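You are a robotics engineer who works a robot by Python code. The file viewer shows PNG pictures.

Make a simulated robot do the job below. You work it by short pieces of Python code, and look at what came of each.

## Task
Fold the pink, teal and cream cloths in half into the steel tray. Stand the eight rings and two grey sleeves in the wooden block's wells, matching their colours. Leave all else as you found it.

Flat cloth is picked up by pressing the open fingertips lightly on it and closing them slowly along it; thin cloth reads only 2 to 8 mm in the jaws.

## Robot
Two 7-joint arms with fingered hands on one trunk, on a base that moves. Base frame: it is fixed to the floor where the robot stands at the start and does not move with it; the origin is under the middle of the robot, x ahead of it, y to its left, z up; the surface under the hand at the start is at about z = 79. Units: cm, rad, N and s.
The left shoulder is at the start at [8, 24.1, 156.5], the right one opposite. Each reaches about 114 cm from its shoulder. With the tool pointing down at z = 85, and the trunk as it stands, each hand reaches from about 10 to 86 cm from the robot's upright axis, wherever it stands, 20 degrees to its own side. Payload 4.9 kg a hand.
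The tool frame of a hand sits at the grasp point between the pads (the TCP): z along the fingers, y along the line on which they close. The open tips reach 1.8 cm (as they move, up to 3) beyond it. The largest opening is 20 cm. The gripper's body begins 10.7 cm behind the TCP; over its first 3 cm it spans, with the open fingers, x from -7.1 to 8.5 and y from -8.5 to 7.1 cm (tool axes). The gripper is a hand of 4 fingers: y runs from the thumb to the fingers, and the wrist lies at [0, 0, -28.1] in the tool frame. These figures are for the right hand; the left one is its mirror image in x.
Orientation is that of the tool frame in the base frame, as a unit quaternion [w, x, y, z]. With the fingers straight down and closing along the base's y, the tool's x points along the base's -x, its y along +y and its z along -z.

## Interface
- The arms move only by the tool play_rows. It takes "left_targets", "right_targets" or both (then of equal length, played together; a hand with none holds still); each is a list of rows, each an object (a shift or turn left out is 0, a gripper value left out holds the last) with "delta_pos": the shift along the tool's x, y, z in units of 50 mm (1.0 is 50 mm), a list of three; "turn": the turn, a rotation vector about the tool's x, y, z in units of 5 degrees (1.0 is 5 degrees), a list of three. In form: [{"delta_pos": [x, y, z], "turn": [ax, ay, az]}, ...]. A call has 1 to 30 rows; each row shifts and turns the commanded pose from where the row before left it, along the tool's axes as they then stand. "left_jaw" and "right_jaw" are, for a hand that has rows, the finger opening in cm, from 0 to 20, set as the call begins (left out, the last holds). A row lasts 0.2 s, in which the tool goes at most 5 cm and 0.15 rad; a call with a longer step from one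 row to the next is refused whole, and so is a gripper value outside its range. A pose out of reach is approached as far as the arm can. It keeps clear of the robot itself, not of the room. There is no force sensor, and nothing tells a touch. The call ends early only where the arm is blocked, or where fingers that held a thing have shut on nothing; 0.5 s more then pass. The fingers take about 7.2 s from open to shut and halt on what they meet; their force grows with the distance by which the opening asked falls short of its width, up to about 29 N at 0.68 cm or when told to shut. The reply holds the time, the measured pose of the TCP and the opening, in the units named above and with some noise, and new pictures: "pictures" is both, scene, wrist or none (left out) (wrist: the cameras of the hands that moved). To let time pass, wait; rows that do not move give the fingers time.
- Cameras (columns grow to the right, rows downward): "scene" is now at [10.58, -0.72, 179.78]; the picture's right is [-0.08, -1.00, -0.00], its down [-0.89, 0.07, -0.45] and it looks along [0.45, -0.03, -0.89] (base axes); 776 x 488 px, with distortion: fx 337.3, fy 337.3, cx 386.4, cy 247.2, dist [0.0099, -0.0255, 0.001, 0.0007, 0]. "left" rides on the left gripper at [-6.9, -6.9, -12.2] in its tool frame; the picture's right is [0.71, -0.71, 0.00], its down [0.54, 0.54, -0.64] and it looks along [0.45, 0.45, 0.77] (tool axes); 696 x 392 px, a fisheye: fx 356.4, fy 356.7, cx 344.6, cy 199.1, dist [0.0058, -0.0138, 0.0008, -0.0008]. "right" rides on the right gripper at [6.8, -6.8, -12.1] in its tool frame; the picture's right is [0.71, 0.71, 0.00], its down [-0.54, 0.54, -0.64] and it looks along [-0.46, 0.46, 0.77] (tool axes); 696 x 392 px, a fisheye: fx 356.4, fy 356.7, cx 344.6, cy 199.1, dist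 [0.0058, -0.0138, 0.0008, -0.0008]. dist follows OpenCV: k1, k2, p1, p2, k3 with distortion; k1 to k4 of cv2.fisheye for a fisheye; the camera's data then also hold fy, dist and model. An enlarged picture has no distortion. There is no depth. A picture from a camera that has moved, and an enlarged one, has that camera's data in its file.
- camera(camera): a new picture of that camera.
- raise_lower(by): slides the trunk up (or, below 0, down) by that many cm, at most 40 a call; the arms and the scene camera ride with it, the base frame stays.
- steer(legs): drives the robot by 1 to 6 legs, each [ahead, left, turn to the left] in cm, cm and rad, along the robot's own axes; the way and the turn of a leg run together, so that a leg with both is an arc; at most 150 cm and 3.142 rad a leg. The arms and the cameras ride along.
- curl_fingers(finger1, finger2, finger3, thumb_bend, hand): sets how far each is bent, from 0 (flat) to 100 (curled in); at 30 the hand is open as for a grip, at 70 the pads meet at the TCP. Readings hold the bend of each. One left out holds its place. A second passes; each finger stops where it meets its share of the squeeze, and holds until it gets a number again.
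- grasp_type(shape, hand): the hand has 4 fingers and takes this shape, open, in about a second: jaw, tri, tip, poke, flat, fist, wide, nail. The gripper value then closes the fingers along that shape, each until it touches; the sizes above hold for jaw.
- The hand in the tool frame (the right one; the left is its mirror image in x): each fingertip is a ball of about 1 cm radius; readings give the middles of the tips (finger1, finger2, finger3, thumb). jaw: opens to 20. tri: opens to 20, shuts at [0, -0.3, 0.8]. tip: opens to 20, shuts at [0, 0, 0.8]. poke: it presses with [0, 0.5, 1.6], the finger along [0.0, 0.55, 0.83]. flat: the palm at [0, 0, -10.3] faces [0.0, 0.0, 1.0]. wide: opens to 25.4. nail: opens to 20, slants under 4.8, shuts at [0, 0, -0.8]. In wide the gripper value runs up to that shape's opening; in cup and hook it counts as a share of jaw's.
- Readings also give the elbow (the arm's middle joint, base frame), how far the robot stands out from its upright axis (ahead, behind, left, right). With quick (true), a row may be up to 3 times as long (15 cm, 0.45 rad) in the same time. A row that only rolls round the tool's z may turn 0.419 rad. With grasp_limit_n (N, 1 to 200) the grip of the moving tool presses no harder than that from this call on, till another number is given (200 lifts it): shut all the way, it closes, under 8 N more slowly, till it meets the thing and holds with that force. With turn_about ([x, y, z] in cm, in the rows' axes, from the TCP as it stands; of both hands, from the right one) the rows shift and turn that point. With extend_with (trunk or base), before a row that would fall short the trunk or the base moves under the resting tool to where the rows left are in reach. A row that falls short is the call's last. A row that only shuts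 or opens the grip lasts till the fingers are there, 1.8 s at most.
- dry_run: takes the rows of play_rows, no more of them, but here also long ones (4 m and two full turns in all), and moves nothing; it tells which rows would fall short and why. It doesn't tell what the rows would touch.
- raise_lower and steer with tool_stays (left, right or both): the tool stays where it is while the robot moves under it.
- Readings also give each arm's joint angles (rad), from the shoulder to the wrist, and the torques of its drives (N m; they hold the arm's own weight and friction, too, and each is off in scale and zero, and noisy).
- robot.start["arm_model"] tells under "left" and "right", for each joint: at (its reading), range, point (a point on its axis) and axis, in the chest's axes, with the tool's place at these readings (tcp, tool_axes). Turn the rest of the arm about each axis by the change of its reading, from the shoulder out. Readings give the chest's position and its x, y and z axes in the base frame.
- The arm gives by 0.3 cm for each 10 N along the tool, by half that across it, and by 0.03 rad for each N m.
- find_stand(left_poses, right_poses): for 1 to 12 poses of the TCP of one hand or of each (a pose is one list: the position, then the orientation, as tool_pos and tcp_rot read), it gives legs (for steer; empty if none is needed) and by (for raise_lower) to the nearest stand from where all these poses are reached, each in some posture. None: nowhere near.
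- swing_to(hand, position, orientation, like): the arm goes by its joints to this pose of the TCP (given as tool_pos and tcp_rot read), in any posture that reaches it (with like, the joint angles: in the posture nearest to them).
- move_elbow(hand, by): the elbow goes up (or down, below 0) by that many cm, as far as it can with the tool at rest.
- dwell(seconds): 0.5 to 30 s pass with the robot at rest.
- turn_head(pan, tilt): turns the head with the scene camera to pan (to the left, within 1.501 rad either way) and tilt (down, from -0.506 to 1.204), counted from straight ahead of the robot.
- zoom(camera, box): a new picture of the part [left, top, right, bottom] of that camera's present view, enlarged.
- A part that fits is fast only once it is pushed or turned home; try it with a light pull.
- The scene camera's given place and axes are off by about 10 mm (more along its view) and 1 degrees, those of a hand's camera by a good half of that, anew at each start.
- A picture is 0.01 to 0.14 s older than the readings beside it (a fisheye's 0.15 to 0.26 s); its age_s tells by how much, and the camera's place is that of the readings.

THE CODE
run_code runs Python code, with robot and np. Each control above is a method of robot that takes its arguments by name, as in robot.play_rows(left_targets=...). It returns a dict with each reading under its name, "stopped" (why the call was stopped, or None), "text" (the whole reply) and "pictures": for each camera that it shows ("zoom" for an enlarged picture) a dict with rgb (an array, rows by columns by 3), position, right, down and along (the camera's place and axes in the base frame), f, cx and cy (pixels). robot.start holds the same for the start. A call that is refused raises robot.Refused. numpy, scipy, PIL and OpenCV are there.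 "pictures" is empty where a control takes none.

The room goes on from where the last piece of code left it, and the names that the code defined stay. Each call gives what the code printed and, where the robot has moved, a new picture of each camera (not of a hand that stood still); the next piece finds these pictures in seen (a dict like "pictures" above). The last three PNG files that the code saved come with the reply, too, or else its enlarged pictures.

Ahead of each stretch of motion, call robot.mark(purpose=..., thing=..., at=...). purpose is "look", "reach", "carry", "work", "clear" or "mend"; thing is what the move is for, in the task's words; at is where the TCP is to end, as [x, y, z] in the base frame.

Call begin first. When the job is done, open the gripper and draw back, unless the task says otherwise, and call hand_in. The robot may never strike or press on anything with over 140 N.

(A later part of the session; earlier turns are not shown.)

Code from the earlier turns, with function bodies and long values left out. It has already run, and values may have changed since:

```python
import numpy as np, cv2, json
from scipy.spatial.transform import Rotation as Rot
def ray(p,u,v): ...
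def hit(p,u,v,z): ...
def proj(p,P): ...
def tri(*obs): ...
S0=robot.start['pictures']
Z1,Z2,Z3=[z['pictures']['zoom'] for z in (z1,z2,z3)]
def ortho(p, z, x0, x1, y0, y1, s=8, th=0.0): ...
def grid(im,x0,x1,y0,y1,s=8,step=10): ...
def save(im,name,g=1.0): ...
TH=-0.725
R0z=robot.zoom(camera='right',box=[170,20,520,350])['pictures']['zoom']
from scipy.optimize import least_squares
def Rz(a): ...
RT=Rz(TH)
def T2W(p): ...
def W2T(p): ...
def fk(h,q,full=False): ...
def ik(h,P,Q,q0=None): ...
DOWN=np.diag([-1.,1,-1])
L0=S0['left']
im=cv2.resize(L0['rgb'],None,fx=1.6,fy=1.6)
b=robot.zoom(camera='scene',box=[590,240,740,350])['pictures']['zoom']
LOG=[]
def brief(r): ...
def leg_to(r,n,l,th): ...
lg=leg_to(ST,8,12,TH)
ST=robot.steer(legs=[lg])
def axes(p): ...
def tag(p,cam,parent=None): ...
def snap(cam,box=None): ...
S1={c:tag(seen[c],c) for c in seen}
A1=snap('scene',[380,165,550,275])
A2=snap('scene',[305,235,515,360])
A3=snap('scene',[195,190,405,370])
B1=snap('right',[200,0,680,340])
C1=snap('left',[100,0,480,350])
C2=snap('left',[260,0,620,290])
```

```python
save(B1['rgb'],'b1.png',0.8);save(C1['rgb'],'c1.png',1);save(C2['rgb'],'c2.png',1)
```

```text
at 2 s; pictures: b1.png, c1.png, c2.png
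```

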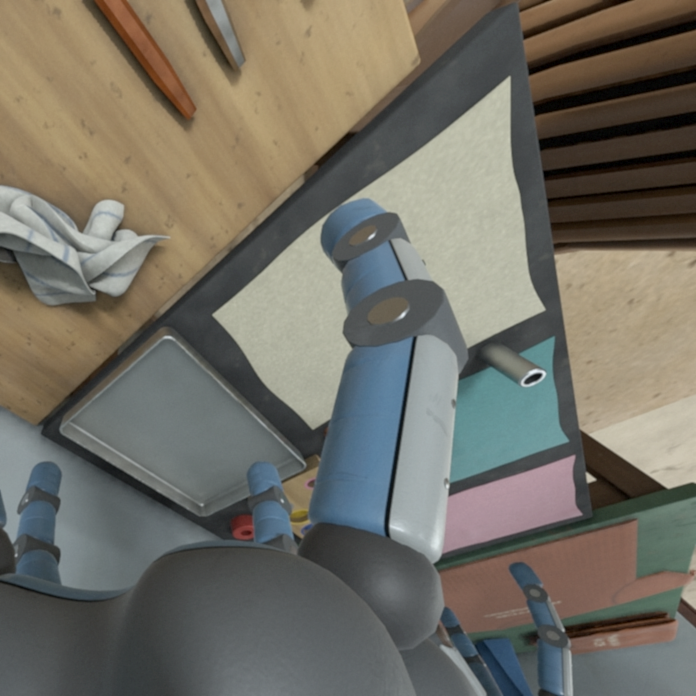

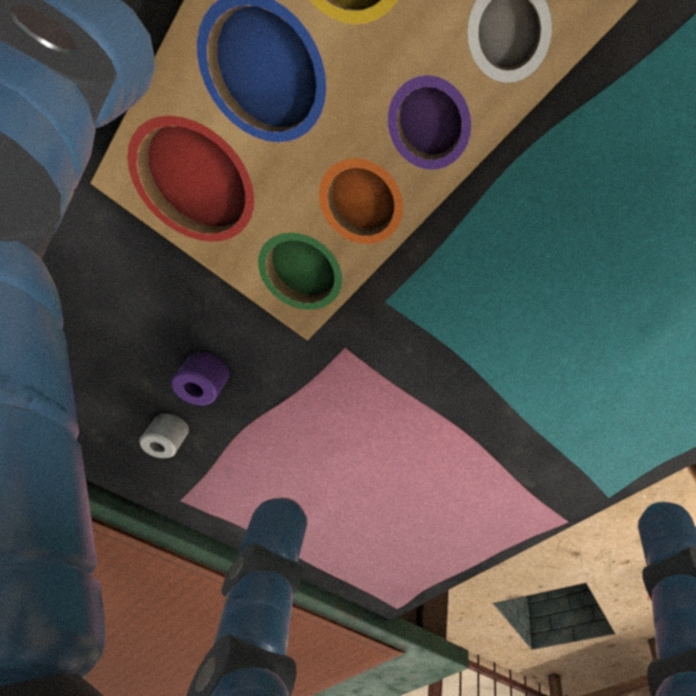

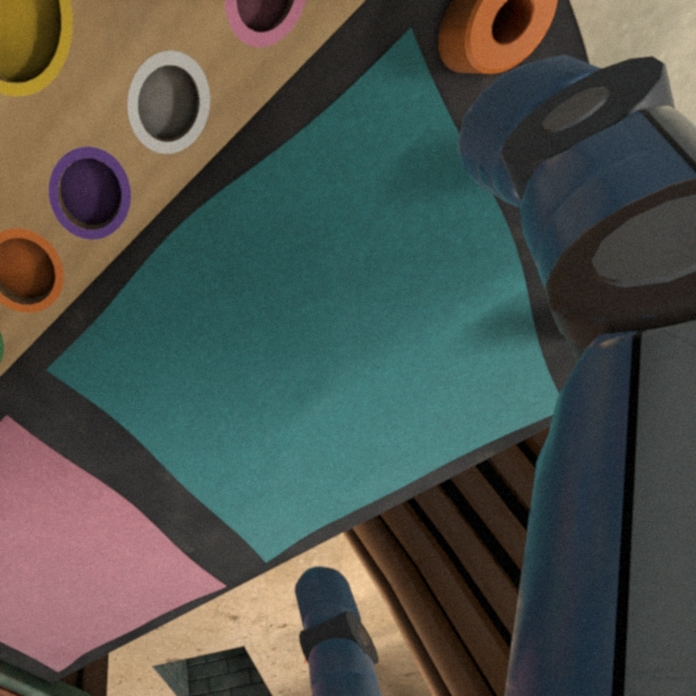

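```python
OBS=[]
def add(p,grp,**pts):
    p['grp']=grp
    for k,uv in pts.items(): OBS.append((p,k,np.array(uv,float)))
add(Z3,'s0',c_pFL=(258,85),c_pFR=(398,176),c_pNR=(270,320),c_tFL=(432,193),c_tNR=(474,466),c_tNL=(304,342))
add(Z1,'s0',c_pFL=(20,220),c_pFR=(211,343),c_tFL=(255,366),b_FL=(306,226),b_FR=(558,371),w_red=(317,267),w_blue=(377,302),w_green=(279,312),w_orange=(328,342),w_purple=(376,370),w_white=(423,399),w_pink=(471,428),w_g1=(482,357),w_g2=(519,380))
add(Z2,'s0',c_tFL=(125,56),c_tNL=(16,184),c_tNR=(162,290),c_cNL=(195,311),c_cNR=(368,438),c_pFR=(97,41))
add(R0z,'r0',c_tFR=(513,106),c_tFL=(467,433),c_pFR=(466,472),c_pFL=(444,617),w_g2=(278,192),w_g1=(286,258),w_yellow=(304,326),w_blue=(312,398),w_red=(319,463),w_pink=(412,206),w_white=(409,286),w_purple=(407,352),w_orange=(405,410),w_green=(405,463),b_FR=(214,148),b_NR=(469,137),b_FL=(278,496),b_NL=(439,492))
add(A1,'s1',c_tFR=(76,415),c_cFL=(142,404),c_cFR=(477,381),b_FR=(47,215))
add(A2,'s1',c_tFL=(48,120),c_tFR=(330,100),c_tNR=(354,413),c_tNL=(36,437),c_cFL=(386,92),c_cFR=(665,73),c_cNL=(417,403),w_purple=(158,46),w_white=(217,42),w_pink=(275,37))
add(A3,'s1',c_pFL=(185,221),c_pNL=(146,457),c_pNR=(382,440),c_tFL=(437,200),c_tFR=(643,187),c_tNR=(661,414),c_tNL=(428,431),c_cFL=(684,179),c_cNL=(707,407),w_purple=(517,146),w_white=(561,143),w_pink=(603,139),w_yellow=(535,96))
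add(B1,'r1',c_cFR=(212,315),c_cNR=(510,76),c_cNL=(545,310),c_cFL=(313,429),c_tNR=(554,336),c_tNL=(568,441),c_pNR=(575,456),c_pNL=(577,511))
add(C1,'l1',c_tFL=(386,302),c_tNL=(610,496),c_pFR=(346,348),c_pFL=(181,500),c_pNR=(568,521),c_pNL=(398,608),b_FL=(91,183),b_NL=(307,339),w_red=(191,178),w_blue=(262,68),w_green=(300,271),w_orange=(361,200),w_purple=(429,122),w_white=(510,30))
add(C2,'l1',c_tFR=(412,29),c_tFL=(47,370),c_tNL=(266,561),c_pFR=(7,415),c_pNR=(227,584),c_pNL=(59,672),w_white=(168,102),w_purple=(90,192))
add(L0,'l0',c_pNL=(178.6,65.4),c_pNR=(460.4,56),c_tNL=(511,55.4))
CAL={c:np.zeros(6) for c in('scene','left','right')}
def corr(p,cal=None,extra=None):
    c=(CAL if cal is None else cal)[p['cam']]
    if extra is not None: c=c+extra
    Rc=p['Rc']; D=Rc@Rot.from_rotvec(c[3:]).as_matrix()@np.linalg.inv(Rc)
    q=dict(p); q['position']=np.array(p['position'])+Rc@c[:3]
    for k in('right','down','along'): q[k]=D@np.array(p[k])
    return q
PT={};GX={}
def BA(verbose=True,zfix=None):
    global CAL,PT,GX,ZT,ZB
    names=sorted({k for _,k,_ in OBS}); grps=sorted({p['grp'] for p,_,_ in OBS}); cams=['scene','left','right']
    pics={}
    for p,k,uv in OBS: pics.setdefault(id(p),(p,[],[])); pics[id(p)][1].append(names.index(k)); pics[id(p)][2].append(uv)
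    X0=[]
    for k in names:
        if k in PT: X0.append(PT[k])
        else:
            p,_,uv=[o for o in OBS if o[1]==k][0]; X0.append(hit(p,*uv,79.5))
    x0=np.r_[np.concatenate([CAL[c] for c in cams]),np.zeros(6*len(grps)),78.5,80.5,np.ravel(X0)]
    ng=len(grps)
    def un(x): return {c:x[6*i:6*i+6] for i,c in enumerate(cams)},x[18:18+6*ng].reshape(-1,6),x[18+6*ng],x[19+6*ng],x[20+6*ng:].reshape(-1,3)
    def f(x,rep=False):
        cal,g,zt,zb,X=un(x);r=[]
        for p,idx,uv in pics.values():
            e=proj(corr(p,cal,g[grps.index(p['grp'])]),X[idx])-np.array(uv)
            if rep: print(p['grp'],np.sqrt((e**2).mean()).round(2),[(names[i],v.round(1).tolist()) for i,v in zip(idx,e) if np.linalg.norm(v)>2.2])
            r.append(e.ravel()/p.get('sig',0.8))
        for c in cams:
            s=1 if c=='scene' else .55
            r.append(cal[c][:3]/(0.7*s));r.append(cal[c][3:]/(0.012*s))
        r.append((g[:,:3]/0.05).ravel());r.append((g[:,3:]/0.0015).ravel())
        r.append([(X[i,2]-zt)/0.03 for i,k in enumerate(names) if k[:2]=='c_'])
        r.append([(X[i,2]-zb)/0.02 for i,k in enumerate(names) if k[:2] in('w_','b_')])
        if zfix is not None: r.append([(zt-zfix)/0.06])
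        return np.concatenate(r)
    s=least_squares(f,x0,loss='soft_l1',f_scale=2.5,x_scale='jac')
    CAL,g,ZT,ZB,X=un(s.x);PT={k:X[i] for i,k in enumerate(names)};GX={k:g[i] for i,k in enumerate(grps)}
    sd=np.sqrt(np.diag(np.linalg.inv(s.jac.T@s.jac)))
    if verbose:
        f(s.x,True)
        for i,c in enumerate(cams): print(c,CAL[c][:3].round(2),np.degrees(CAL[c][3:]).round(2),'sd',sd[6*i:6*i+3].round(2),np.degrees(sd[6*i+3:6*i+6]).round(2))
        print('cloth z',ZT.round(2),'+-',sd[18+6*ng].round(2),'block z',ZB.round(2))
BA()
for k,v in PT.items(): print(k,W2T(v).round(2))
```

```text
s0 0.66 []
s0 0.51 []
s0 0.36 []
r0 0.61 [('c_tFR', [2.4, 0.6])]
s1 0.36 []
s1 0.43 []
s1 0.49 []
r1 1.25 [('c_pNL', [3.3, 2.8])]
l1 0.42 []
l1 0.73 []
l0 0.34 []
scene [0.66 0.11 0.44] [0.26 0.18 1.19] sd [0.29 0.37 0.43] [0.17 0.18 0.21]
left [-0.3   0.13  1.2 ] [ 0.09  0.19 -0.24] sd [0.27 0.26 0.34] [0.13 0.19 0.21]
right [-0.18  0.07 -1.21] [-0.24  0.04  0.34] sd [0.26 0.25 0.35] [0.14 0.18 0.2 ]
cloth z 79.05 +- 0.41 block z 81.23
b_FL [81.42 32.98 81.23]
b_FR [80.84  4.08 81.23]
b_NL [68.   33.35 81.23]
b_NR [67.44  4.42 81.23]
c_cFL [64.99 -1.31 79.05]
c_cFR [ 64.12 -26.39  79.05]
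c_cNL [ 3.776e+01 -1.000e-02  7.906e+01]
c_cNR [ 36.87 -25.03  79.05]
c_pFL [66.18 58.53 79.05]
c_pFR [65.27 33.65 79.04]
c_pNL [39.09 59.8  79.05]
c_pNR [38.14 34.9  79.07]
c_tFL [65.54 28.67 79.06]
c_tFR [64.64  3.71 79.05]
c_tNL [38.41 29.95 79.05]
c_tNR [37.53  5.01 79.06]
w_blue [77.58 22.16 81.22]
w_g1 [77.92 10.77 81.23]
w_g2 [77.79  6.69 81.23]
w_green [70.89 29.55 81.23]
w_orange [70.8  23.74 81.22]
w_pink [70.4   8.   81.23]
w_purple [70.68 18.37 81.23]
w_red [77.76 29.12 81.22]
w_white [70.54 13.19 81.22]
w_yellow [77.39 15.79 81.23]
at 2 s; pictures: none, as the robot has not moved
```

```python
def Rq(q): return Rot.from_quat([q[1],q[2],q[3],q[0]]).as_matrix()
def tipsW(r,h): return np.array(r[h+'_tool_pos'])+np.array(r[h+'_fingertips'])@Rq(r[h+'_tcp_rot']).T
def sphere(im,p,X,rad,col):
    o=np.array(p['position']);d=X-o;D=np.linalg.norm(d);d/=D;u=np.cross(d,[0.3,0.5,0.8]);u/=np.linalg.norm(u);v=np.cross(d,u)
    t=np.linspace(0,2*np.pi,40);s=rad/D;P=o+d*np.sqrt(1-s*s)+s*(np.outer(np.cos(t),u)+np.outer(np.sin(t),v))
    for a_,b_ in proj(p,P):
        if abs(a_)<5000 and abs(b_)<5000: cv2.circle(im,(int(round(a_)),int(round(b_))),1,col,-1)
rows=[]
TIPZ={}
for h in('left','right'):
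    full=snap(h);ims=[]
    for X in tipsW(ST,h):
        u,v=proj(full,X)[0]; v=max(v,45)
        z=snap(h,[u-45,v-45,u+45,v+45]);TIPZ.setdefault(h,[]).append((z,X));im=z['rgb'].copy()
        sphere(im,z,X,1,(255,0,0));sphere(im,corr(z),X,1,(0,255,0));ims.append(cv2.resize(im,(348,348),interpolation=cv2.INTER_AREA))
    rows.append(np.hstack(ims))
save(np.vstack(rows),'tips.png',0.8)
for nm,o in dict(trayFL=[(A1,65,117),(B1,202,514)],trayFR=[(A1,453,87),(B1,62,429)],trayNR=[(A1,509,308),(B1,166,329)],trayNL=[(A1,88,345),(B1,305,464)],sleeveN=[(A2,388,315),(B1,532,378),(Z3,534,430)],sleeveF=[(A2,383,177),(Z3,591,357)],rag=[(A1,581,281),(B1,45,305)],rag2=[(A1,606,394),(B1,170,237)],tabFR=[(A1,435,56),(B1,42,433)]).items():
    X,e=tri(*[(corr(p),u,v) for p,u,v in o]);print(nm,W2T(X).round(2),e)
```

```text
trayFL [89.54  1.57 81.46] [0.17, 0.17]
trayFR [ 88.43 -29.61  82.09] [0.25, 0.25]
trayNR [ 68.57 -29.56  81.18] [0.24, 0.24]
trayNL [69.09  2.19 81.36] [0.03, 0.03]
sleeveN [43.35  1.81 84.82] [0.11, 0.08, 0.15]
sleeveF [55.09  0.57 83.67] [0.13, 0.13]
rag [ 77.65 -40.23  72.08] [2.05, 2.05]
rag2 [ 61.91 -35.55  79.4 ] [0.09, 0.09]
tabFR [ 94.02 -30.13  79.08] [0.16, 0.16]
at 2 s; pictures: tips.png
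```

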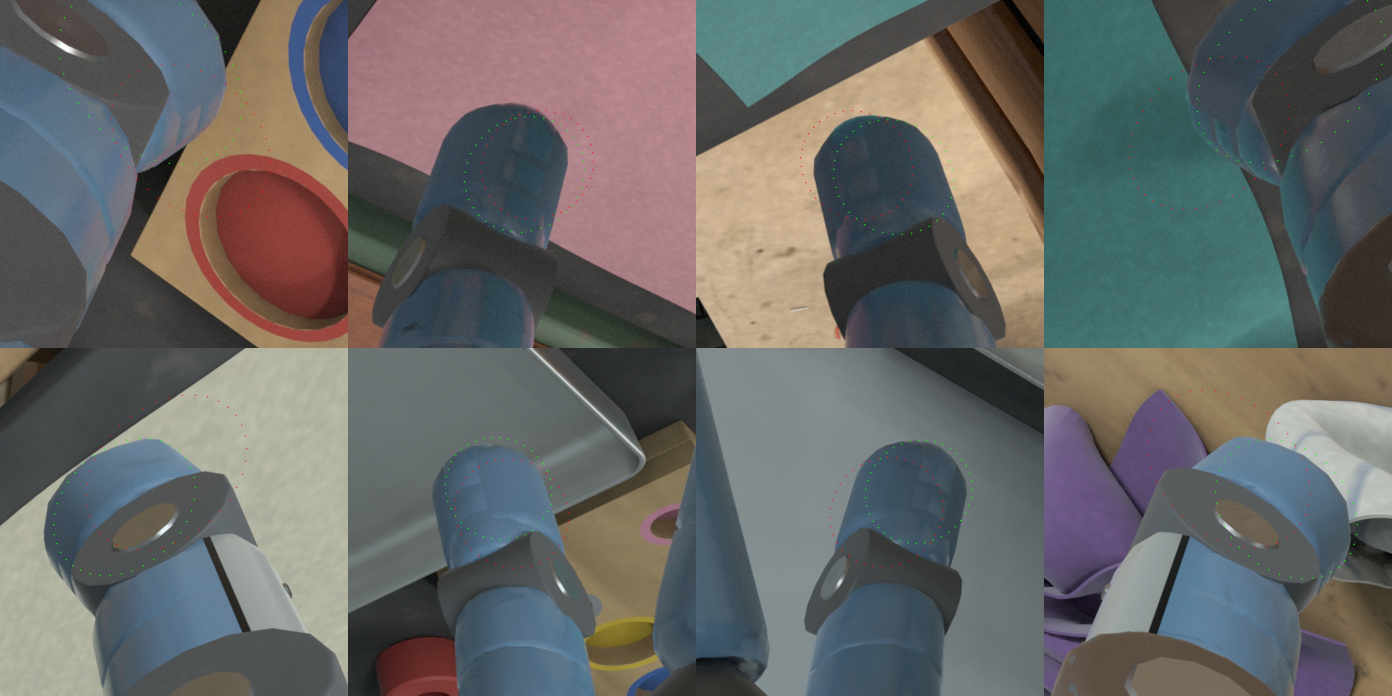

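```python
robot.mark(purpose='reach',thing='pink cloth',at=T2W([52.5,56.8,81]).tolist())
ST=robot.grasp_type(shape='tip',hand='left');ST=robot.grasp_type(shape='tip',hand='right');print(ST['text'])
```

```text
clock: 4.2
left_tool_pos: [62.51, -29.45, 97.18]
left_tcp_rot: [-0.001, 0.358, 0.934, 0.002]
left_opening: 19.94
left_shape: tip
left_bend: [0.0, 30.0, 0.0, 30.0]
left_fingertips: [[-14.53, -0.02, -1.28], [0.09, 11.01, 0.77], [14.45, 0.01, -1.35], [0.02, -10.98, 0.84]]
left_joint angles: [-0.295, 0.194, -0.019, 1.773, 0.002, -1.967, 1.887]
left_joint torques: [-1.28, 18.95, 0.17, 8.49, -0.13, -0.08, 0.12]
left_elbow: [42.5, 5.2, 113.4]
right_tool_pos: [26.45, -69.15, 99.56]
right_tcp_rot: [-0.001, 0.359, 0.933, 0.001]
right_opening: 19.98
right_shape: tip
right_bend: [0.0, 30.0, 0.0, 30.0]
right_fingertips: [[14.5, 0.02, -1.26], [0.02, 10.9, 0.8], [-14.45, 0.01, -1.19], [0.04, -10.92, 0.84]]
right_joint angles: [0.211, 0.253, 0.236, 1.763, -0.063, -2.007, -2.037]
right_joint torques: [-0.14, 27.95, -0.06, 11.48, 0.05, 0.06, 0.1]
right_elbow: [11.8, -32.4, 114.2]
trunk travel left (down, up): [-58.2, 25.8]
robot x, y, heading: [14.12, 3.74, -0.738]
stands out: [74.0, 30.0, 34.0, 58.0]
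chest position: [14.24, 3.1, 156.45]
chest axes: [[0.7425, -0.6698, -0.0035], [0.6699, 0.7425, 0.001], [0.0019, -0.0031, 1.0]]
head pan, tilt: [-0.077, 1.103]
at 4 s; pictures: scene
```

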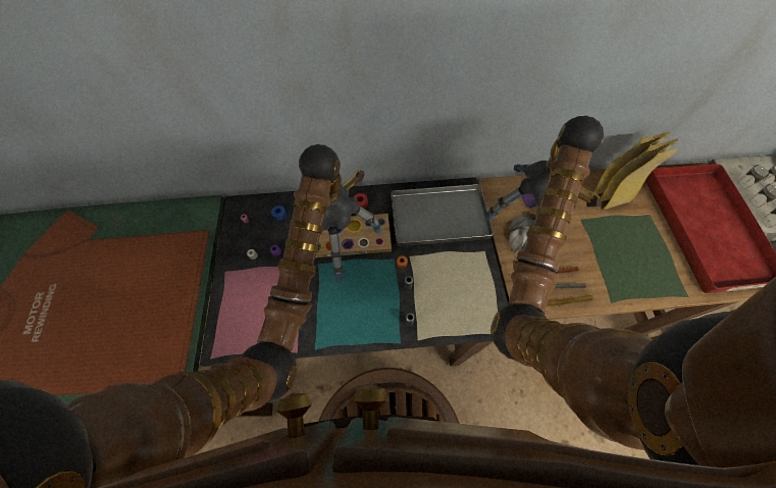

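```python
A4=snap('scene',[480,190,620,320]);B2=snap('right',[150,0,370,110]);B3=snap('right',[230,0,620,120])
save(A4['rgb'],'a4.png',0.8);save(B2['rgb'],'b2.png',0.8)
rr=snap('right')
i1=grid(ortho(corr(A4),79,35,95,-60,-20,10,TH),35,95,-60,-20,10,5)
i2=grid(ortho(corr(B1),79,35,95,-60,-20,10,TH),35,95,-60,-20,10,5)
i3=grid(ortho(corr(S1['right']),79,35,95,-60,-20,10,TH),35,95,-60,-20,10,5)
save(np.hstack([i1,i2,i3]),'rag.png',0.8)
print(W2T(corr(A4)['position']),W2T(corr(B1)['position']))
X,e=tri((corr(A3),141,109),(corr(B1),636,520));print('shirt',W2T(X),e)
```

```text
[ 18.67034152  10.45258814 179.33553767] [ 58.31684093 -41.73907287 112.80742866]
shirt [50.99896034 42.60608681 99.9233808 ] [16.59, 16.59]
at 4 s; pictures: a4.png, b2.png, rag.png
```

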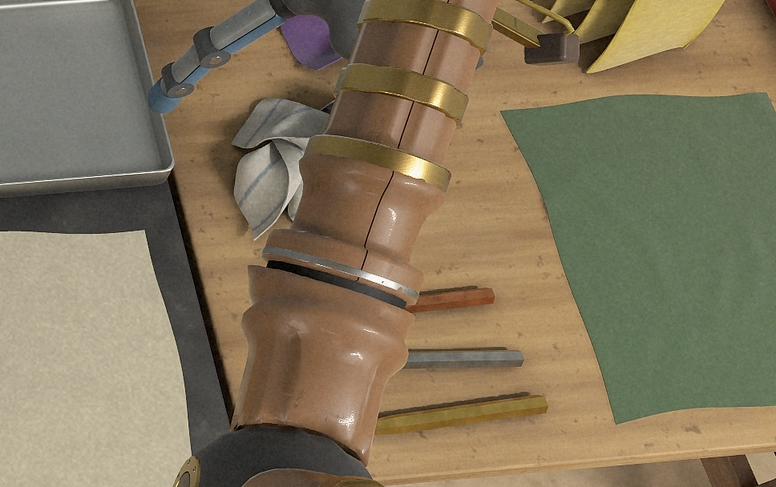

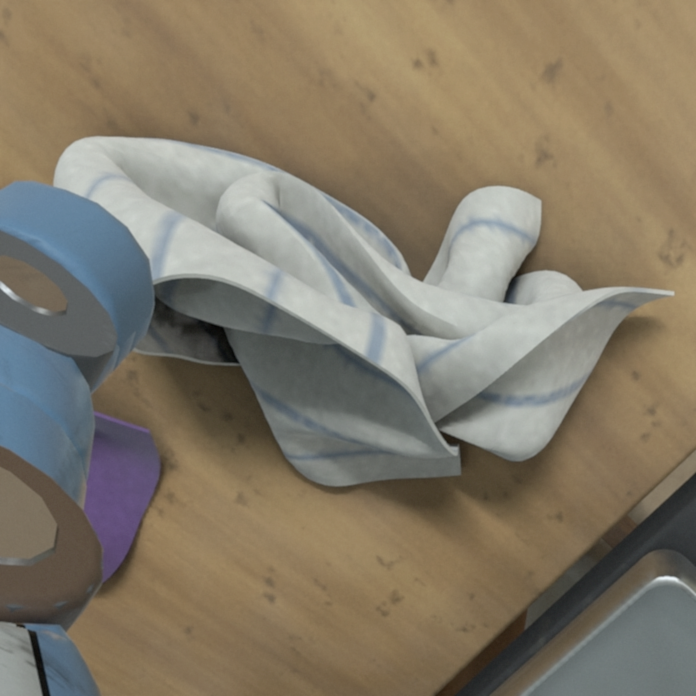

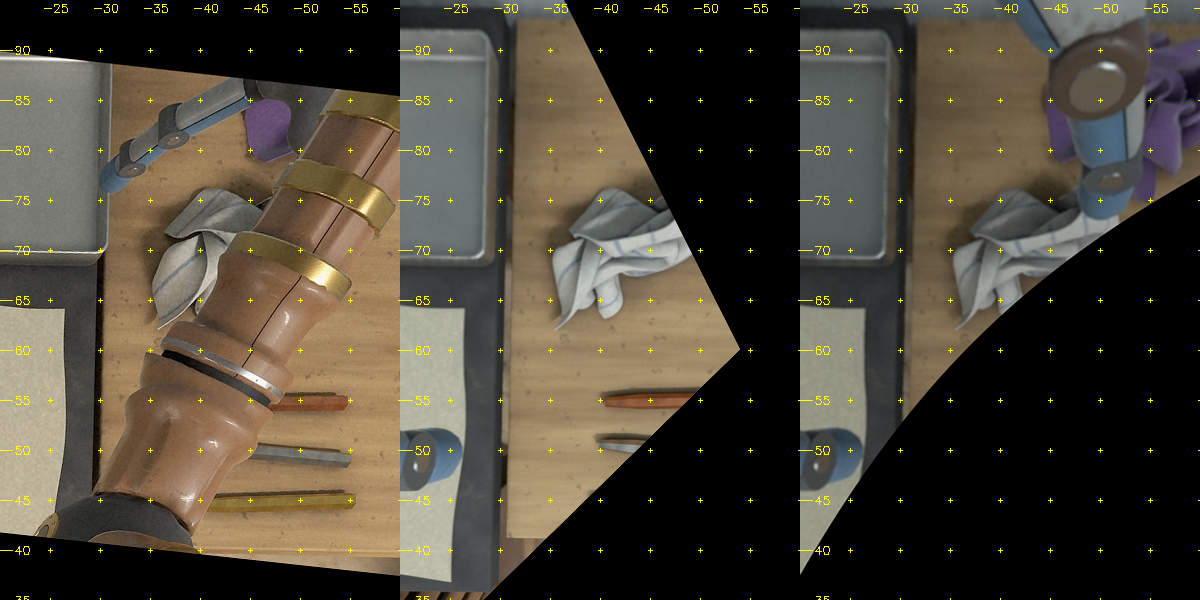

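```python
for nm,o in dict(shirtFR=[(Z1,56,92),(A3,141,109),(R0z,316,657)],shirtNR=[(Z3,55,220),(C1,403,652),(B1,636,520)],greenNR=[(Z3,18,283),(C1,467,653)],greenFR=[(Z1,151,29),(A3,178,16),(R0z,191,641)]).items():
    X,e=tri(*[(corr(p),u,v) for p,u,v in o]);print(nm,W2T(X).round(2),e)
i1=grid(ortho(corr(Z3),ZT,33,70,28,65,14,TH),33,70,28,65,14,5)
i2=grid(ortho(corr(C1),ZT,33,70,28,65,14,TH),33,70,28,65,14,5)
save(np.hstack([i1,i2]),'pink.png',0.8)
save(grid(ortho(corr(A2),ZT,33,70,-32,35,14,TH),33,70,-32,35,14,5),'tc.png',0.8)

HANDS=('left','right')
def pose(r,h): return W2T(r[h+'_tool_pos']), RT.T@Rq(r[h+'_tcp_rot'])
def ori(yaw,tilt=0.,roll=0.):
    # table frame; tilt about the hand's own x
    return Rz(np.radians(yaw))@DOWN@Rot.from_rotvec([np.radians(tilt),0,0]).as_matrix()@Rot.from_rotvec([0,np.radians(roll),0]).as_matrix()
CMD={h:pose(ST,h) for h in HANDS}
def torows(start,poses):
    P,R=start;rows=[]
    for p,Q in poses:
        p=np.array(p,float)
        rows.append({'delta_pos':(R.T@(p-P)/5).tolist(),'turn':(Rot.from_matrix(R.T@Q).as_rotvec()/np.radians(5)).tolist()});P,R=p,Q
    return rows
def rint(R0,R1,s): return Rot.from_rotvec(s*Rot.from_matrix(R1@R0.T).as_rotvec()).as_matrix()@R0
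def ease(n,a=0.25):
    t=(np.arange(n)+0.5)/n;v=np.minimum(1,np.minimum(t,1-t)/a+0.15);return np.cumsum(v)/v.sum()
def spline(pts,n,rad=4,a=0.25):
    # polyline with rounded corners, n eased samples
    pts=[np.array(p,float) for p in pts];D=[pts[0]]
    for i in range(1,len(pts)-1):
        u=pts[i-1]-pts[i];v=pts[i+1]-pts[i];lu=np.linalg.norm(u);lv=np.linalg.norm(v)
        A=pts[i]+u/lu*min(rad,lu*(1 if i==1 else .5));B=pts[i]+v/lv*min(rad,lv*(1 if i==len(pts)-2 else .5))
        for t in np.linspace(0,1,12): D.append((1-t)**2*A+2*t*(1-t)*pts[i]+t*t*B)
    D.append(pts[-1]);D=np.array(D);L=np.r_[0,np.cumsum(np.linalg.norm(np.diff(D,axis=0),axis=1)+1e-9)]
    s=ease(n,a);return np.stack([np.interp(s*L[-1],L,D[:,k]) for k in range(3)],1),s
def path(h,pts,R1,n,rad=4,rs=(0,1),a=0.25):
    P0,R0=CMD[h];P,s=spline([P0]+list(pts),n,rad,a)
    return [(p,rint(R0,R1,np.clip((x-rs[0])/(rs[1]-rs[0]),0,1))) for p,x in zip(P,s)]
def dry(**pp):
    r=robot.dry_run(**{h+'_targets':torows(CMD[h],p) for h,p in pp.items()});print(r['text'])
def play(jaw=None,lim=None,pictures='none',quiet=False,**pp):
    global ST
    kw={h+'_targets':torows(CMD[h],p) for h,p in pp.items()}
    if jaw is not None:
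        for h in pp:
            j=jaw[h] if isinstance(jaw,dict) else jaw
            if j is not None: kw[h+'_jaw']=float(j)
    if lim is not None: kw['grasp_limit_n']=lim
    ST=robot.play_rows(pictures=pictures,**kw);LOG.append(ST)
    for h,p in pp.items(): CMD[h]=(np.array(p[-1][0],float),p[-1][1])
    if ST['stopped']: print('STOPPED',ST['stopped'],ST['text'])
    if not quiet:
        for h in pp:
            P,R=pose(ST,h);print(h,'t',ST['clock'],P.round(2),'err',(P-CMD[h][0]).round(2),Rot.from_matrix(R@CMD[h][1].T).as_rotvec().round(3),'open',ST[h+'_opening'],'tq',ST[h+'_joint torques'])
    return ST
print(ori(-75,15).round(2))
```

```text
shirtFR [81.68 65.32 80.14] [0.25, 0.14, 0.19]
shirtNR [32.66 66.14 80.45] [0.13, 0.22, 0.23]
greenNR [23.4  64.42 78.3 ] [0.31, 0.31]
greenFR [96.79 62.97 78.76] [0.29, 0.11, 0.21]
[[-0.26  0.93 -0.25]
 [ 0.97  0.25 -0.07]
 [ 0.   -0.26 -0.97]]
at 4 s; pictures: pink.png, tc.png
```

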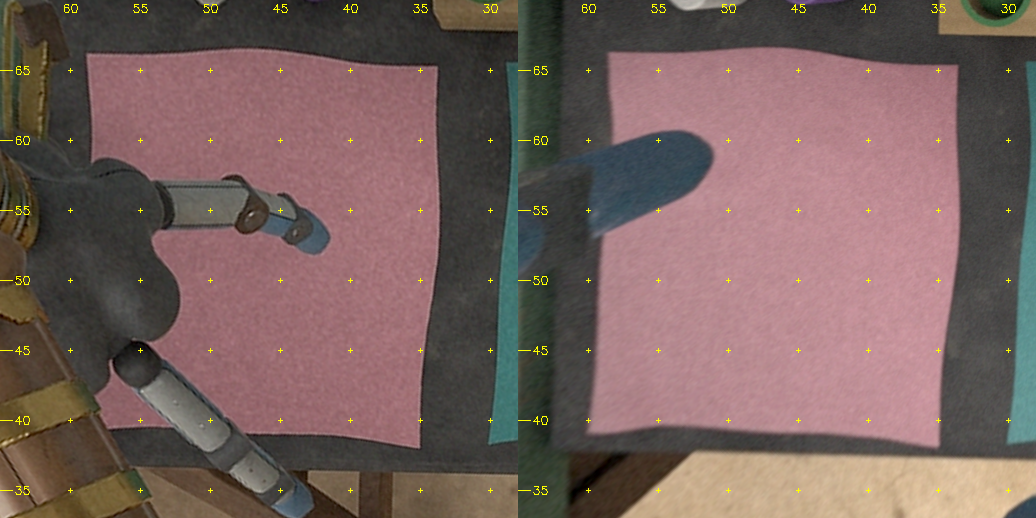

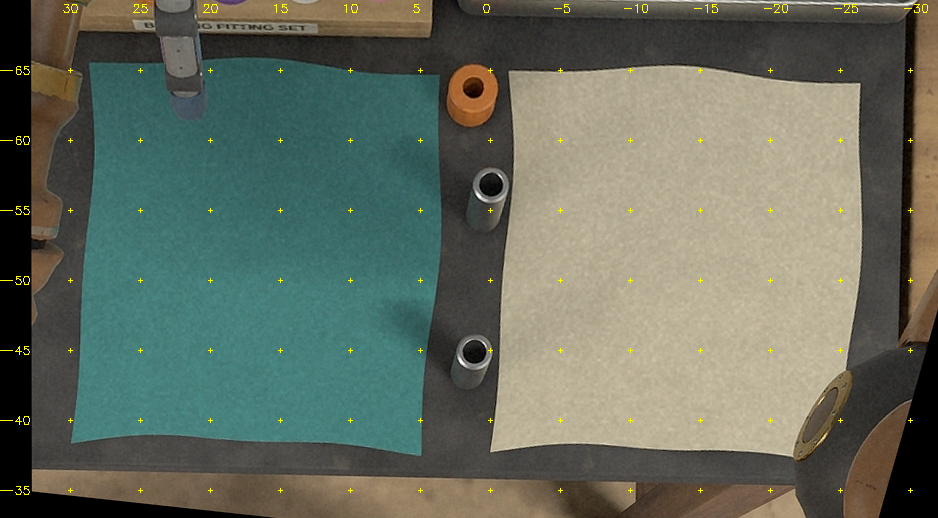

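```python
def midline(c,inset=2.3):
    L=(W2T(PT[f'c_{c}FL'])+W2T(PT[f'c_{c}NL']))/2;R=(W2T(PT[f'c_{c}FR'])+W2T(PT[f'c_{c}NR']))/2
    u=(L-R)/np.linalg.norm(L-R);n=np.array([u[1],-u[0],0])
    sh=-0.35*u+0.1*n
    return L-u*inset+sh,R+u*inset+sh
gL,gR=midline('p');print(gL,gR,np.linalg.norm(gL-gR))
YAW=-107
RL=ori(YAW,0,-2);RR=ori(YAW,0,2)
print('side tips',[(RL@np.array([s*14.5,0,-1.3])).round(2) for s in(1,-1)])
def up(p,z): return np.array([p[0],p[1],z],float)
pl=path('left',[up(gL,91),up(gL,84.5)],RL,29,rad=9,rs=(0,0.75))
pr=path('right',[[60,-5,93],up(gR,91),up(gR,84.5)],RR,29,rad=9,rs=(0,0.56))
for (a_,Ra),(b_,Rb) in zip(pl,pr): print(a_.round(1),b_.round(1),round(np.linalg.norm(a_-b_),1),round(np.degrees(np.arctan2(Ra[1,1],Ra[0,1]))),round(np.degrees(np.arctan2(Rb[1,1],Rb[0,1]))))
print(max(np.linalg.norm(r['turn'])*5*np.pi/180 for r in torows(CMD['right'],pr)),max(np.linalg.norm(r['delta_pos'])*5 for r in torows(CMD['right'],pr)))
dry(left=pl,right=pr)
```

```text
[52.63612224 56.51437336 79.04835594] [51.87522546 36.21529981 79.05159279] 20.313329651764953
side tips [array([ 4.25, 13.9 ,  0.79]), array([ -4.22, -13.81,   1.81])]
[66.2 19.8 97.1] [ 65.5 -33.5  99.4] 53.4 88 88
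[66.  20.4 97. ] [ 65.3 -32.4  99.2] 52.9 86 85
[65.6 21.3 96.9] [ 65.  -30.9  98.8] 52.2 83 81
[65.2 22.3 96.7] [ 64.6 -29.   98.4] 51.4 79 76
[64.7 23.7 96.5] [ 64.2 -26.6  97.9] 50.3 75 70
[64.2 25.2 96.2] [ 63.6 -23.8  97.2] 49.1 69 62
[63.5 27.  95.9] [ 63.  -20.7  96.5] 47.7 63 54
[62.9 28.7 95.6] [ 62.4 -17.7  95.8] 46.3 57 46
[62.3 30.4 95.3] [ 61.9 -14.6  95.2] 45.0 51 38
[61.6 32.1 95.1] [ 61.3 -11.5  94.5] 43.6 45 30
[61.  33.8 94.8] [60.7 -8.4 93.9] 42.3 39 22
[60.4 35.6 94.5] [60.  -5.3 93.4] 40.9 33 14
[59.7 37.3 94.2] [59.4 -2.2 93. ] 39.5 28 6
[59.1 39.  93.9] [58.8  1.  92.8] 38.1 22 -2
[58.5 40.7 93.6] [58.2  4.1 92.6] 36.6 16 -10
[57.8 42.5 93.3] [57.6  7.3 92.4] 35.2 10 -17
[57.2 44.2 93.1] [57.  10.4 92.3] 33.8 4 -17
[56.5 45.9 92.8] [56.3 13.6 92.1] 32.4 -2 -17
[55.9 47.6 92.5] [55.7 16.7 91.9] 30.9 -8 -17
[55.3 49.3 92.2] [55.1 19.9 91.8] 29.5 -14 -17
[54.7 51.  91.7] [54.5 23.  91.6] 28.0 -17 -17
[54.1 52.6 91. ] [53.9 26.1 91.5] 26.5 -17 -17
[53.5 54.1 90. ] [53.2 29.3 91.2] 24.9 -17 -17
[53.1 55.2 88.8] [52.7 32.1 90.5] 23.2 -17 -17
[52.9 55.9 87.6] [52.3 34.2 89.3] 21.8 -17 -17
[52.7 56.3 86.5] [52.  35.4 87.8] 20.9 -17 -17
[52.7 56.4 85.6] [51.9 36.  86.3] 20.5 -17 -17
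[52.6 56.5 84.9] [51.9 36.2 85.2] 20.3 -17 -17
[52.6 56.5 84.5] [51.9 36.2 84.5] 20.3 -17 -17
0.13961124633386107 3.2095866232746544
every row is in reach
left fingertips at the last pose, as now bent (base frame): [[64.4, -0.1, 86.4], [82.6, -1.9, 83.8], [89.3, 15.1, 85.4], [71.1, 16.9, 83.8]]
right fingertips at the last pose, as now bent (base frame): [[75.1, 0.4, 86.3], [68.5, -16.5, 83.8], [50.4, -14.8, 85.3], [57.1, 2.2, 83.8]]
at 4 s; pictures: scene
```

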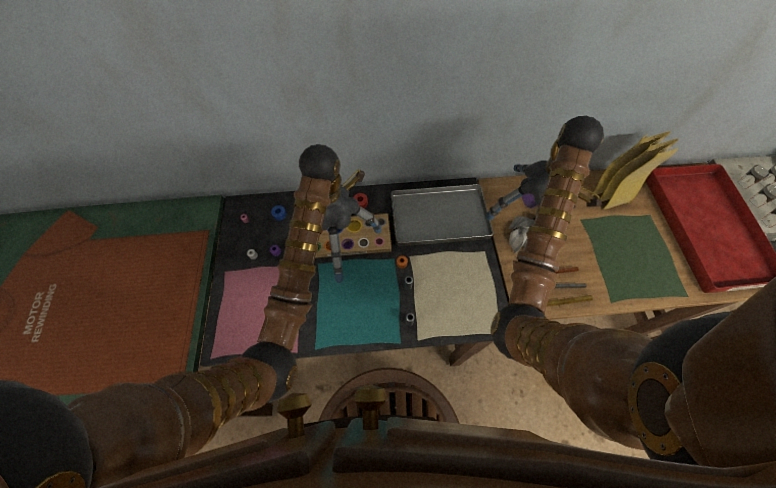

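```python
RL=ori(YAW,0,2);RR=ori(YAW,0,-2)
pl=path('left',[up(gL,91),up(gL,84.2)],RL,29,rad=9,rs=(0,0.62))
pr=path('right',[[60,-5,93],up(gR,91),up(gR,84.2)],RR,29,rad=9,rs=(0,0.56))
robot.mark(purpose='reach',thing='pink cloth',at=T2W(up(gL,81.5)).tolist())
play(left=pl,right=pr,jaw=5)
print(ST['text'])
```

```text
left t 11.2 [52.59 56.61 84.21] err [-0.05  0.09  0.01] [-0.005 -0.001 -0.   ] open 4.96 tq [-1.39, 9.89, 0.56, 9.15, -0.28, -0.08, 0.06]
right t 11.2 [51.73 36.29 84.23] err [-0.15  0.07  0.03] [-0.001 -0.     0.   ] open 4.88 tq [-0.26, 33.06, 1.33, 11.83, 0.16, 0.02, 0.1]
clock: 11.2
left_tool_pos: [76.9, 7.5, 84.21]
left_tcp_rot: [-0.003, 0.963, 0.271, 0.015]
left_opening: 4.96
left_shape: tip
left_bend: [0.0, 60.0, 0.0, 60.0]
left_fingertips: [[-14.53, -0.02, -1.28], [0.06, 3.39, 0.8], [14.55, 0.0, -1.29], [-0.02, -3.53, 0.75]]
left_joint angles: [0.147, -0.115, 0.326, 1.801, 0.016, -1.667, -0.759]
left_joint torques: [-1.39, 9.89, 0.56, 9.15, -0.28, -0.08, 0.06]
left_elbow: [35.7, 17.9, 111.6]
right_tool_pos: [62.78, -7.14, 84.23]
right_tcp_rot: [0.005, 0.962, 0.271, -0.017]
right_opening: 4.88
right_shape: tip
right_bend: [0.0, 60.0, 0.0, 60.0]
right_fingertips: [[14.63, -0.05, -1.27], [0.0, 3.41, 0.78], [-14.61, 0.02, -1.28], [0.02, -3.56, 0.77]]
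right_joint angles: [-0.745, 0.37, -0.302, 1.225, 0.098, -1.609, 1.316]
right_joint torques: [-0.26, 33.06, 1.33, 11.83, 0.16, 0.02, 0.1]
right_elbow: [23.6, -18.2, 116.2]
left joints allow a turn about the tool's z of: [2.269, -3.84]
right joints allow a turn about the tool's z of: [1.745, -4.887]
trunk travel left (down, up): [-58.2, 25.8]
robot x, y, heading: [14.12, 3.74, -0.738]
stands out: [53.0, 30.0, 61.0, 35.0]
chest position: [14.42, 3.55, 156.45]
chest axes: [[0.7425, -0.6698, -0.0024], [0.6698, 0.7425, -0.0019], [0.0031, -0.0002, 1.0]]
head pan, tilt: [-0.077, 1.103]
at 11 s; pictures: scene, right, left
```

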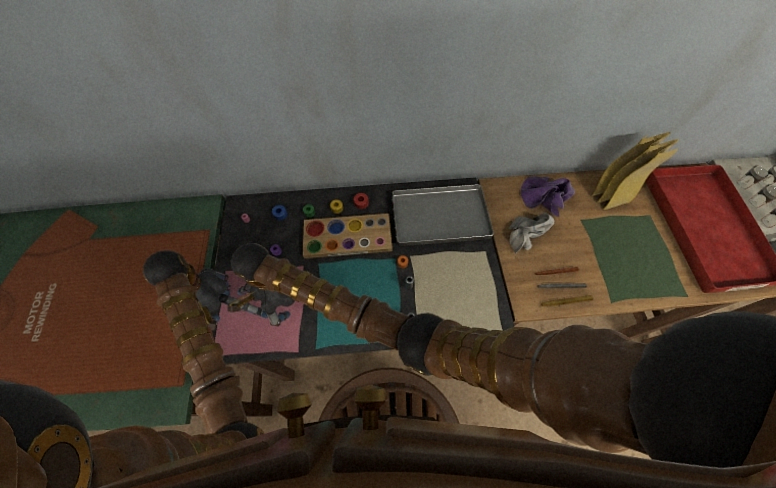

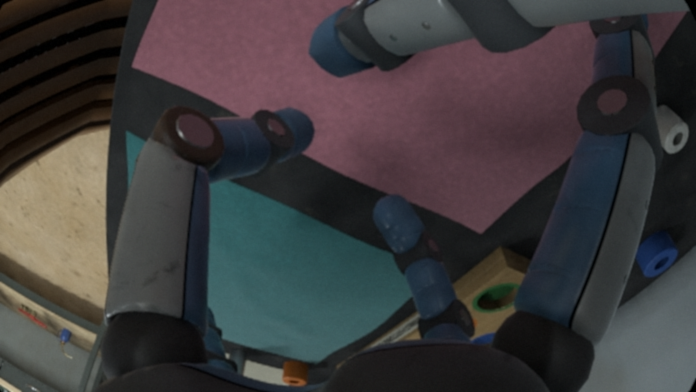

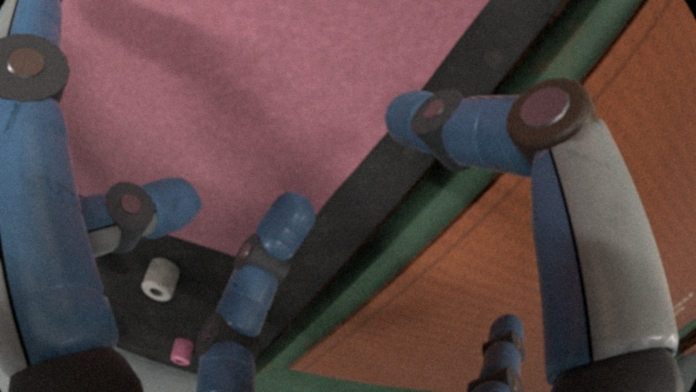

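```python
D1=snap('scene',[290,185,415,265]);D2=snap('scene',[228,190,328,268]);D3=snap('scene',[375,240,445,335])
E1=snap('right',[260,60,560,330]);F1=snap('left',[120,60,450,380])
S2={c:snap(c) for c in('scene','left','right')}
for p,h in((E1,'right'),(F1,'left')):
    im=p['rgb'].copy()
    for hh in HANDS:
        for X in tipsW(ST,hh): sphere(im,corr(p),X,1,(0,255,0))
    for k,X in PT.items():
        u,v=proj(corr(p),X)[0]
        if abs(u)<2000 and abs(v)<2000: cv2.drawMarker(im,(int(round(u)),int(round(v))),(255,255,0),cv2.MARKER_CROSS,7,1)
    save(im,h+'.png',0.75)
save(D1['rgb'],'d1.png',0.8)
```

```text
at 11 s; pictures: right.png, left.png, d1.png
```

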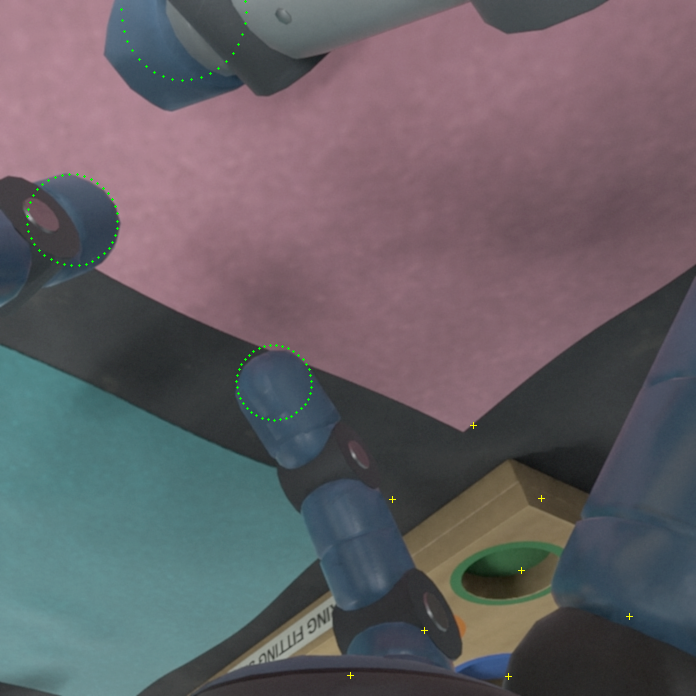

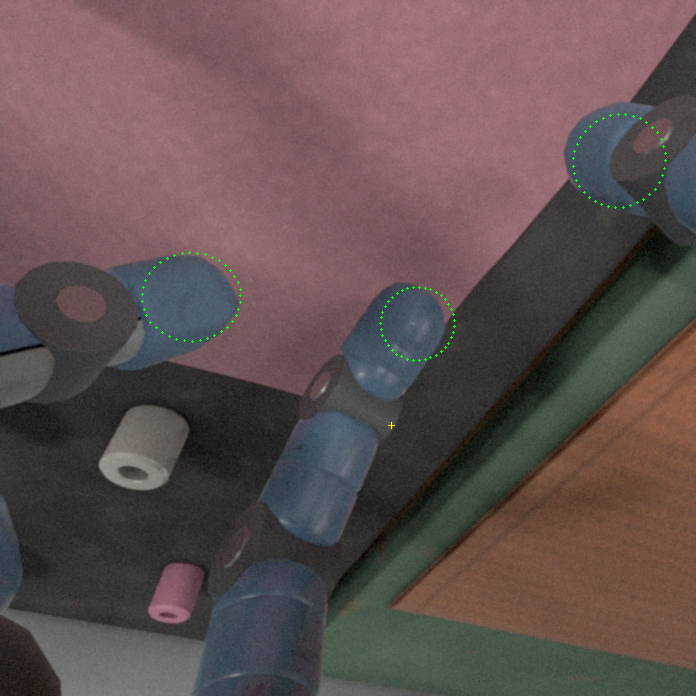

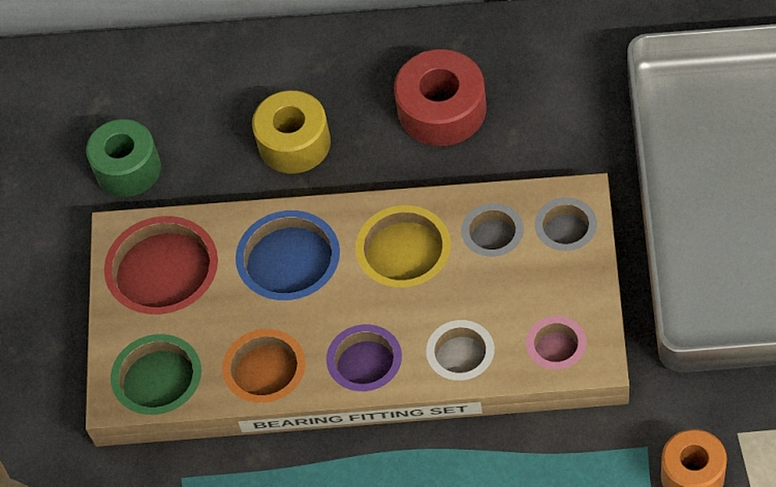

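```python
FIX=[]  # (picture, world point, uv, sigma px)
tl,tr_=tipsW(ST,'left'),tipsW(ST,'right')
FIX+=[(E1,tr_[3],(72,220),2.5),(E1,tr_[1],(274,386),2.5),(F1,tl[3],(612,155),2.5),(F1,tl[1],(408,320),2.5),(F1,tr_[0],(190,297),6)]
for h,uvs in(('left',[(322,322),(354,348)]),('right',[(280,300),(434,296)])):
    for i,uv in zip((1,2),uvs): FIX.append((TIPZ[h][i][0],TIPZ[h][i][1],uv,7))
add(D1,'s2',b_FL=(92,212),b_FR=(607,173),b_NL=(86,430),b_NR=(628,388),w_red=(161,264),w_blue=(288,255),w_yellow=(403,246),w_g1=(492,229.5),w_g2=(566,224),w_green=(156,374),w_orange=(264,366),w_purple=(364,357),w_white=(460.5,350),w_pink=(556.5,343),c_tFL=(182,478),c_tFR=(647,447),c_cFL=(737,433))
add(E1,'r2',c_pFR=(463,432),b_NL=(533,505))
add(S2['right'],'r2',c_pNR=(132,67),c_tNL=(126,130),c_pFR=(482,235))
add(F1,'l2',r_white=(134,471),r_pink=(170,614),s_FR=(391,606))
add(Z1,'s0',r_white=(113,215),r_pink=(162,114),s_FR=(56,92),r_purple=(175,245),r_blue=(257,157),r_green=(337,204),r_yellow=(423,243))
add(A3,'s1',r_white=(258,171),r_pink=(236,73),s_FR=(141,109),r_purple=(319,159),r_blue=(330,57))
add(C1,'l1',r_white=(158,445),r_purple=(194,388))
add(R0z,'r0',r_white=(404,595),r_pink=(272,618),r_purple=(399,556),r_blue=(243,556),r_green=(227,487),r_yellow=(190,402),r_red=(134,301),r_orange=(573,68),s_FR=(316,657))
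add(D1,'s2',r_green=(119,145),r_yellow=(289,119),r_red=(439,84),r_orange=(694,457))
def BA(verbose=True,zfix=None):
    global CAL,PT,GX,ZT,ZB
    names=sorted({k for _,k,_ in OBS}); grps=sorted({p['grp'] for p,_,_ in OBS}); cams=['scene','left','right']
    pics={}
    for p,k,uv in OBS: pics.setdefault(id(p),(p,[],[])); pics[id(p)][1].append(names.index(k)); pics[id(p)][2].append(uv)
    X0=[]
    for k in names:
        if k in PT: X0.append(PT[k])
        else:
            p,_,uv=[o for o in OBS if o[1]==k][0]; X0.append(hit(corr(p),*uv,81))
    x0=np.r_[np.concatenate([CAL[c] for c in cams]),np.zeros(6*len(grps)),79,81,np.ravel(X0)]
    ng=len(grps)
    def un(x): return {c:x[6*i:6*i+6] for i,c in enumerate(cams)},x[18:18+6*ng].reshape(-1,6),x[18+6*ng],x[19+6*ng],x[20+6*ng:].reshape(-1,3)
    def f(x,rep=False):
        cal,g,zt,zb,X=un(x);r=[]
        for p,idx,uv in pics.values():
            e=proj(corr(p,cal,g[grps.index(p['grp'])]),X[idx])-np.array(uv)
            if rep: print(p['grp'],np.sqrt((e**2).mean()).round(2),[(names[i],v.round(1).tolist()) for i,v in zip(idx,e) if np.linalg.norm(v)>2.2])
            r.append(e.ravel()/p.get('sig',0.8))
        for p,Xf,uv,sg in FIX:
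            e=proj(corr(p,cal),Xf)[0]-uv;r.append(e/sg)
            if rep: print('fix',p['cam'],e.round(1),end='; ')
        for c in cams:
            s=1 if c=='scene' else .55
            r.append(cal[c][:3]/(np.array([.7,.7,1.6])*s));r.append(cal[c][3:]/(0.012*s))
        r.append((g[:,:3]/0.05).ravel());r.append((g[:,3:]/0.0015).ravel())
        r.append([(X[i,2]-zt)/0.03 for i,k in enumerate(names) if k[:2]=='c_'])
        r.append([(X[i,2]-zb)/0.02 for i,k in enumerate(names) if k[:2] in('w_','b_')])
        if zfix is not None: r.append([(zt-zfix)/0.06])
        return np.concatenate(r)
    s=least_squares(f,x0,loss='soft_l1',f_scale=2.5,x_scale='jac',max_nfev=25)
    CAL,g,ZT,ZB,X=un(s.x);PT={k:X[i] for i,k in enumerate(names)};GX={k:g[i] for i,k in enumerate(grps)}
    sd=np.sqrt(np.diag(np.linalg.inv(s.jac.T@s.jac)))
    if verbose:
        f(s.x,True);print()
    for i,c in enumerate(cams): print(c,CAL[c][:3].round(2),np.degrees(CAL[c][3:]).round(2),'sd',sd[6*i:6*i+3].round(2),np.degrees(sd[6*i+3:6*i+6]).round(2))
    print('cloth z',ZT.round(2),'+-',sd[18+6*ng].round(2),'block z',ZB.round(2))
BA()
for k,v in PT.items(): print(k,W2T(v).round(2))
print(midline('p'))
```

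```text
s0 0.78 []
s0 0.59 []
s0 0.36 []
r0 0.61 [('c_tFR', [2.4, 0.7])]
s1 0.31 []
s1 0.38 []
s1 0.61 []
r1 1.3 [('c_pNL', [3.6, 3.0])]
l1 0.54 []
l1 0.83 [('c_tFR', [-0.8, -2.1])]
l0 0.29 []
s2 0.49 []
r2 0.5 []
r2 0.51 []
l2 0.38 []
fix right [-2.4  4.3]; fix right [-3.9 -0.4]; fix left [-2.9  2.7]; fix left [ 1.9 -0.2]; fix left [-6.1 -5. ]; fix left [ 8.5 12.7]; fix left [12.  -4.9]; fix right [  7.3 -11.4]; fix right [ 6.  -6.8]; 
scene [ 0.94 -0.45  0.5 ] [-0.05  0.08  1.12] sd [0.22 0.26 0.14] [0.14 0.12 0.09]
left [-0.11  0.22  1.17] [ 0.1   0.26 -0.34] sd [0.05 0.05 0.06] [0.11 0.13 0.11]
right [-0.09 -0.04 -1.28] [-0.33 -0.    0.15] sd [0.05 0.05 0.07] [0.11 0.1  0.1 ]
cloth z 79.15 +- 0.06 block z 81.28
b_FL [81.3  32.91 81.28]
b_FR [80.77  4.02 81.28]
b_NL [67.87 33.21 81.28]
b_NR [67.31  4.34 81.27]
c_cFL [64.94 -1.37 79.16]
c_cFR [ 64.11 -26.41  79.15]
c_cNL [37.78 -0.16 79.16]
c_cNR [ 36.95 -25.15  79.15]
c_pFL [66.01 58.33 79.15]
c_pFR [65.13 33.46 79.14]
c_pNL [38.96 59.61 79.14]
c_pNR [38.1  34.7  79.17]
c_tFL [65.44 28.53 79.17]
c_tFR [64.6   3.61 79.15]
c_tNL [38.36 29.8  79.14]
c_tNR [37.55  4.86 79.16]
r_blue [85.94 41.55 81.33]
r_green [85.5  31.4  81.43]
r_orange [62.67  1.33 81.59]
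r_pink [84.88 53.23 81.41]
r_purple [71.28 42.14 81.54]
r_red [87.71 12.99 81.46]
r_white [70.74 49.6  81.36]
r_yellow [86.25 21.73 81.45]
s_FR [81.44 65.06 80.27]
w_blue [77.45 22.09 81.27]
w_g1 [77.82 10.73 81.27]
w_g2 [77.71  6.63 81.27]
w_green [70.77 29.45 81.28]
w_orange [70.67 23.65 81.27]
w_pink [70.33  7.9  81.28]
w_purple [70.58 18.28 81.28]
w_red [77.61 29.08 81.27]
w_white [70.45 13.09 81.28]
w_yellow [77.29 15.74 81.27]
(array([52.49350051, 56.32036168, 79.14716864]), array([51.78078879, 36.02596372, 79.15408645]))
at 11 s; pictures: none, as the robot has not moved
```

```python
gL,gR=midline('p')
play(left=path('left',[up(gL,80.82)],RL,7,a=0.45),right=path('right',[up(gR,80.82)],RR,7,a=0.45))
for h in HANDS: print(ST[h+'_fingertips'],tipsW(ST,h)[:,2].round(2))
save(np.hstack([snap('left',[230,50,470,290])['rgb'],snap('right',[230,50,470,290])['rgb']]),'t.png',0.7)
```

```text
left t 12.8 [52.4  56.44 80.97] err [-0.09  0.12  0.15] [-0.004  0.001 -0.   ] open 5.0 tq [-2.43, 9.42, 0.45, 7.94, -0.19, -0.02, 0.13]
right t 12.8 [51.66 36.11 81.  ] err [-0.12  0.08  0.18] [ 0.001 -0.001  0.   ] open 4.92 tq [0.23, 31.14, 1.17, 11.38, 0.17, -0.07, 0.04]
[[-14.53, -0.02, -1.28], [0.06, 3.39, 0.8], [14.55, 0.0, -1.29], [-0.05, -3.41, 0.83]] [81.8  80.17 82.71 80.14]
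[[14.63, -0.05, -1.27], [0.0, 3.41, 0.78], [-14.61, 0.02, -1.28], [0.02, -3.56, 0.77]] [81.78 80.22 82.77 80.23]
at 13 s; pictures: scene, right, left, t.png
```

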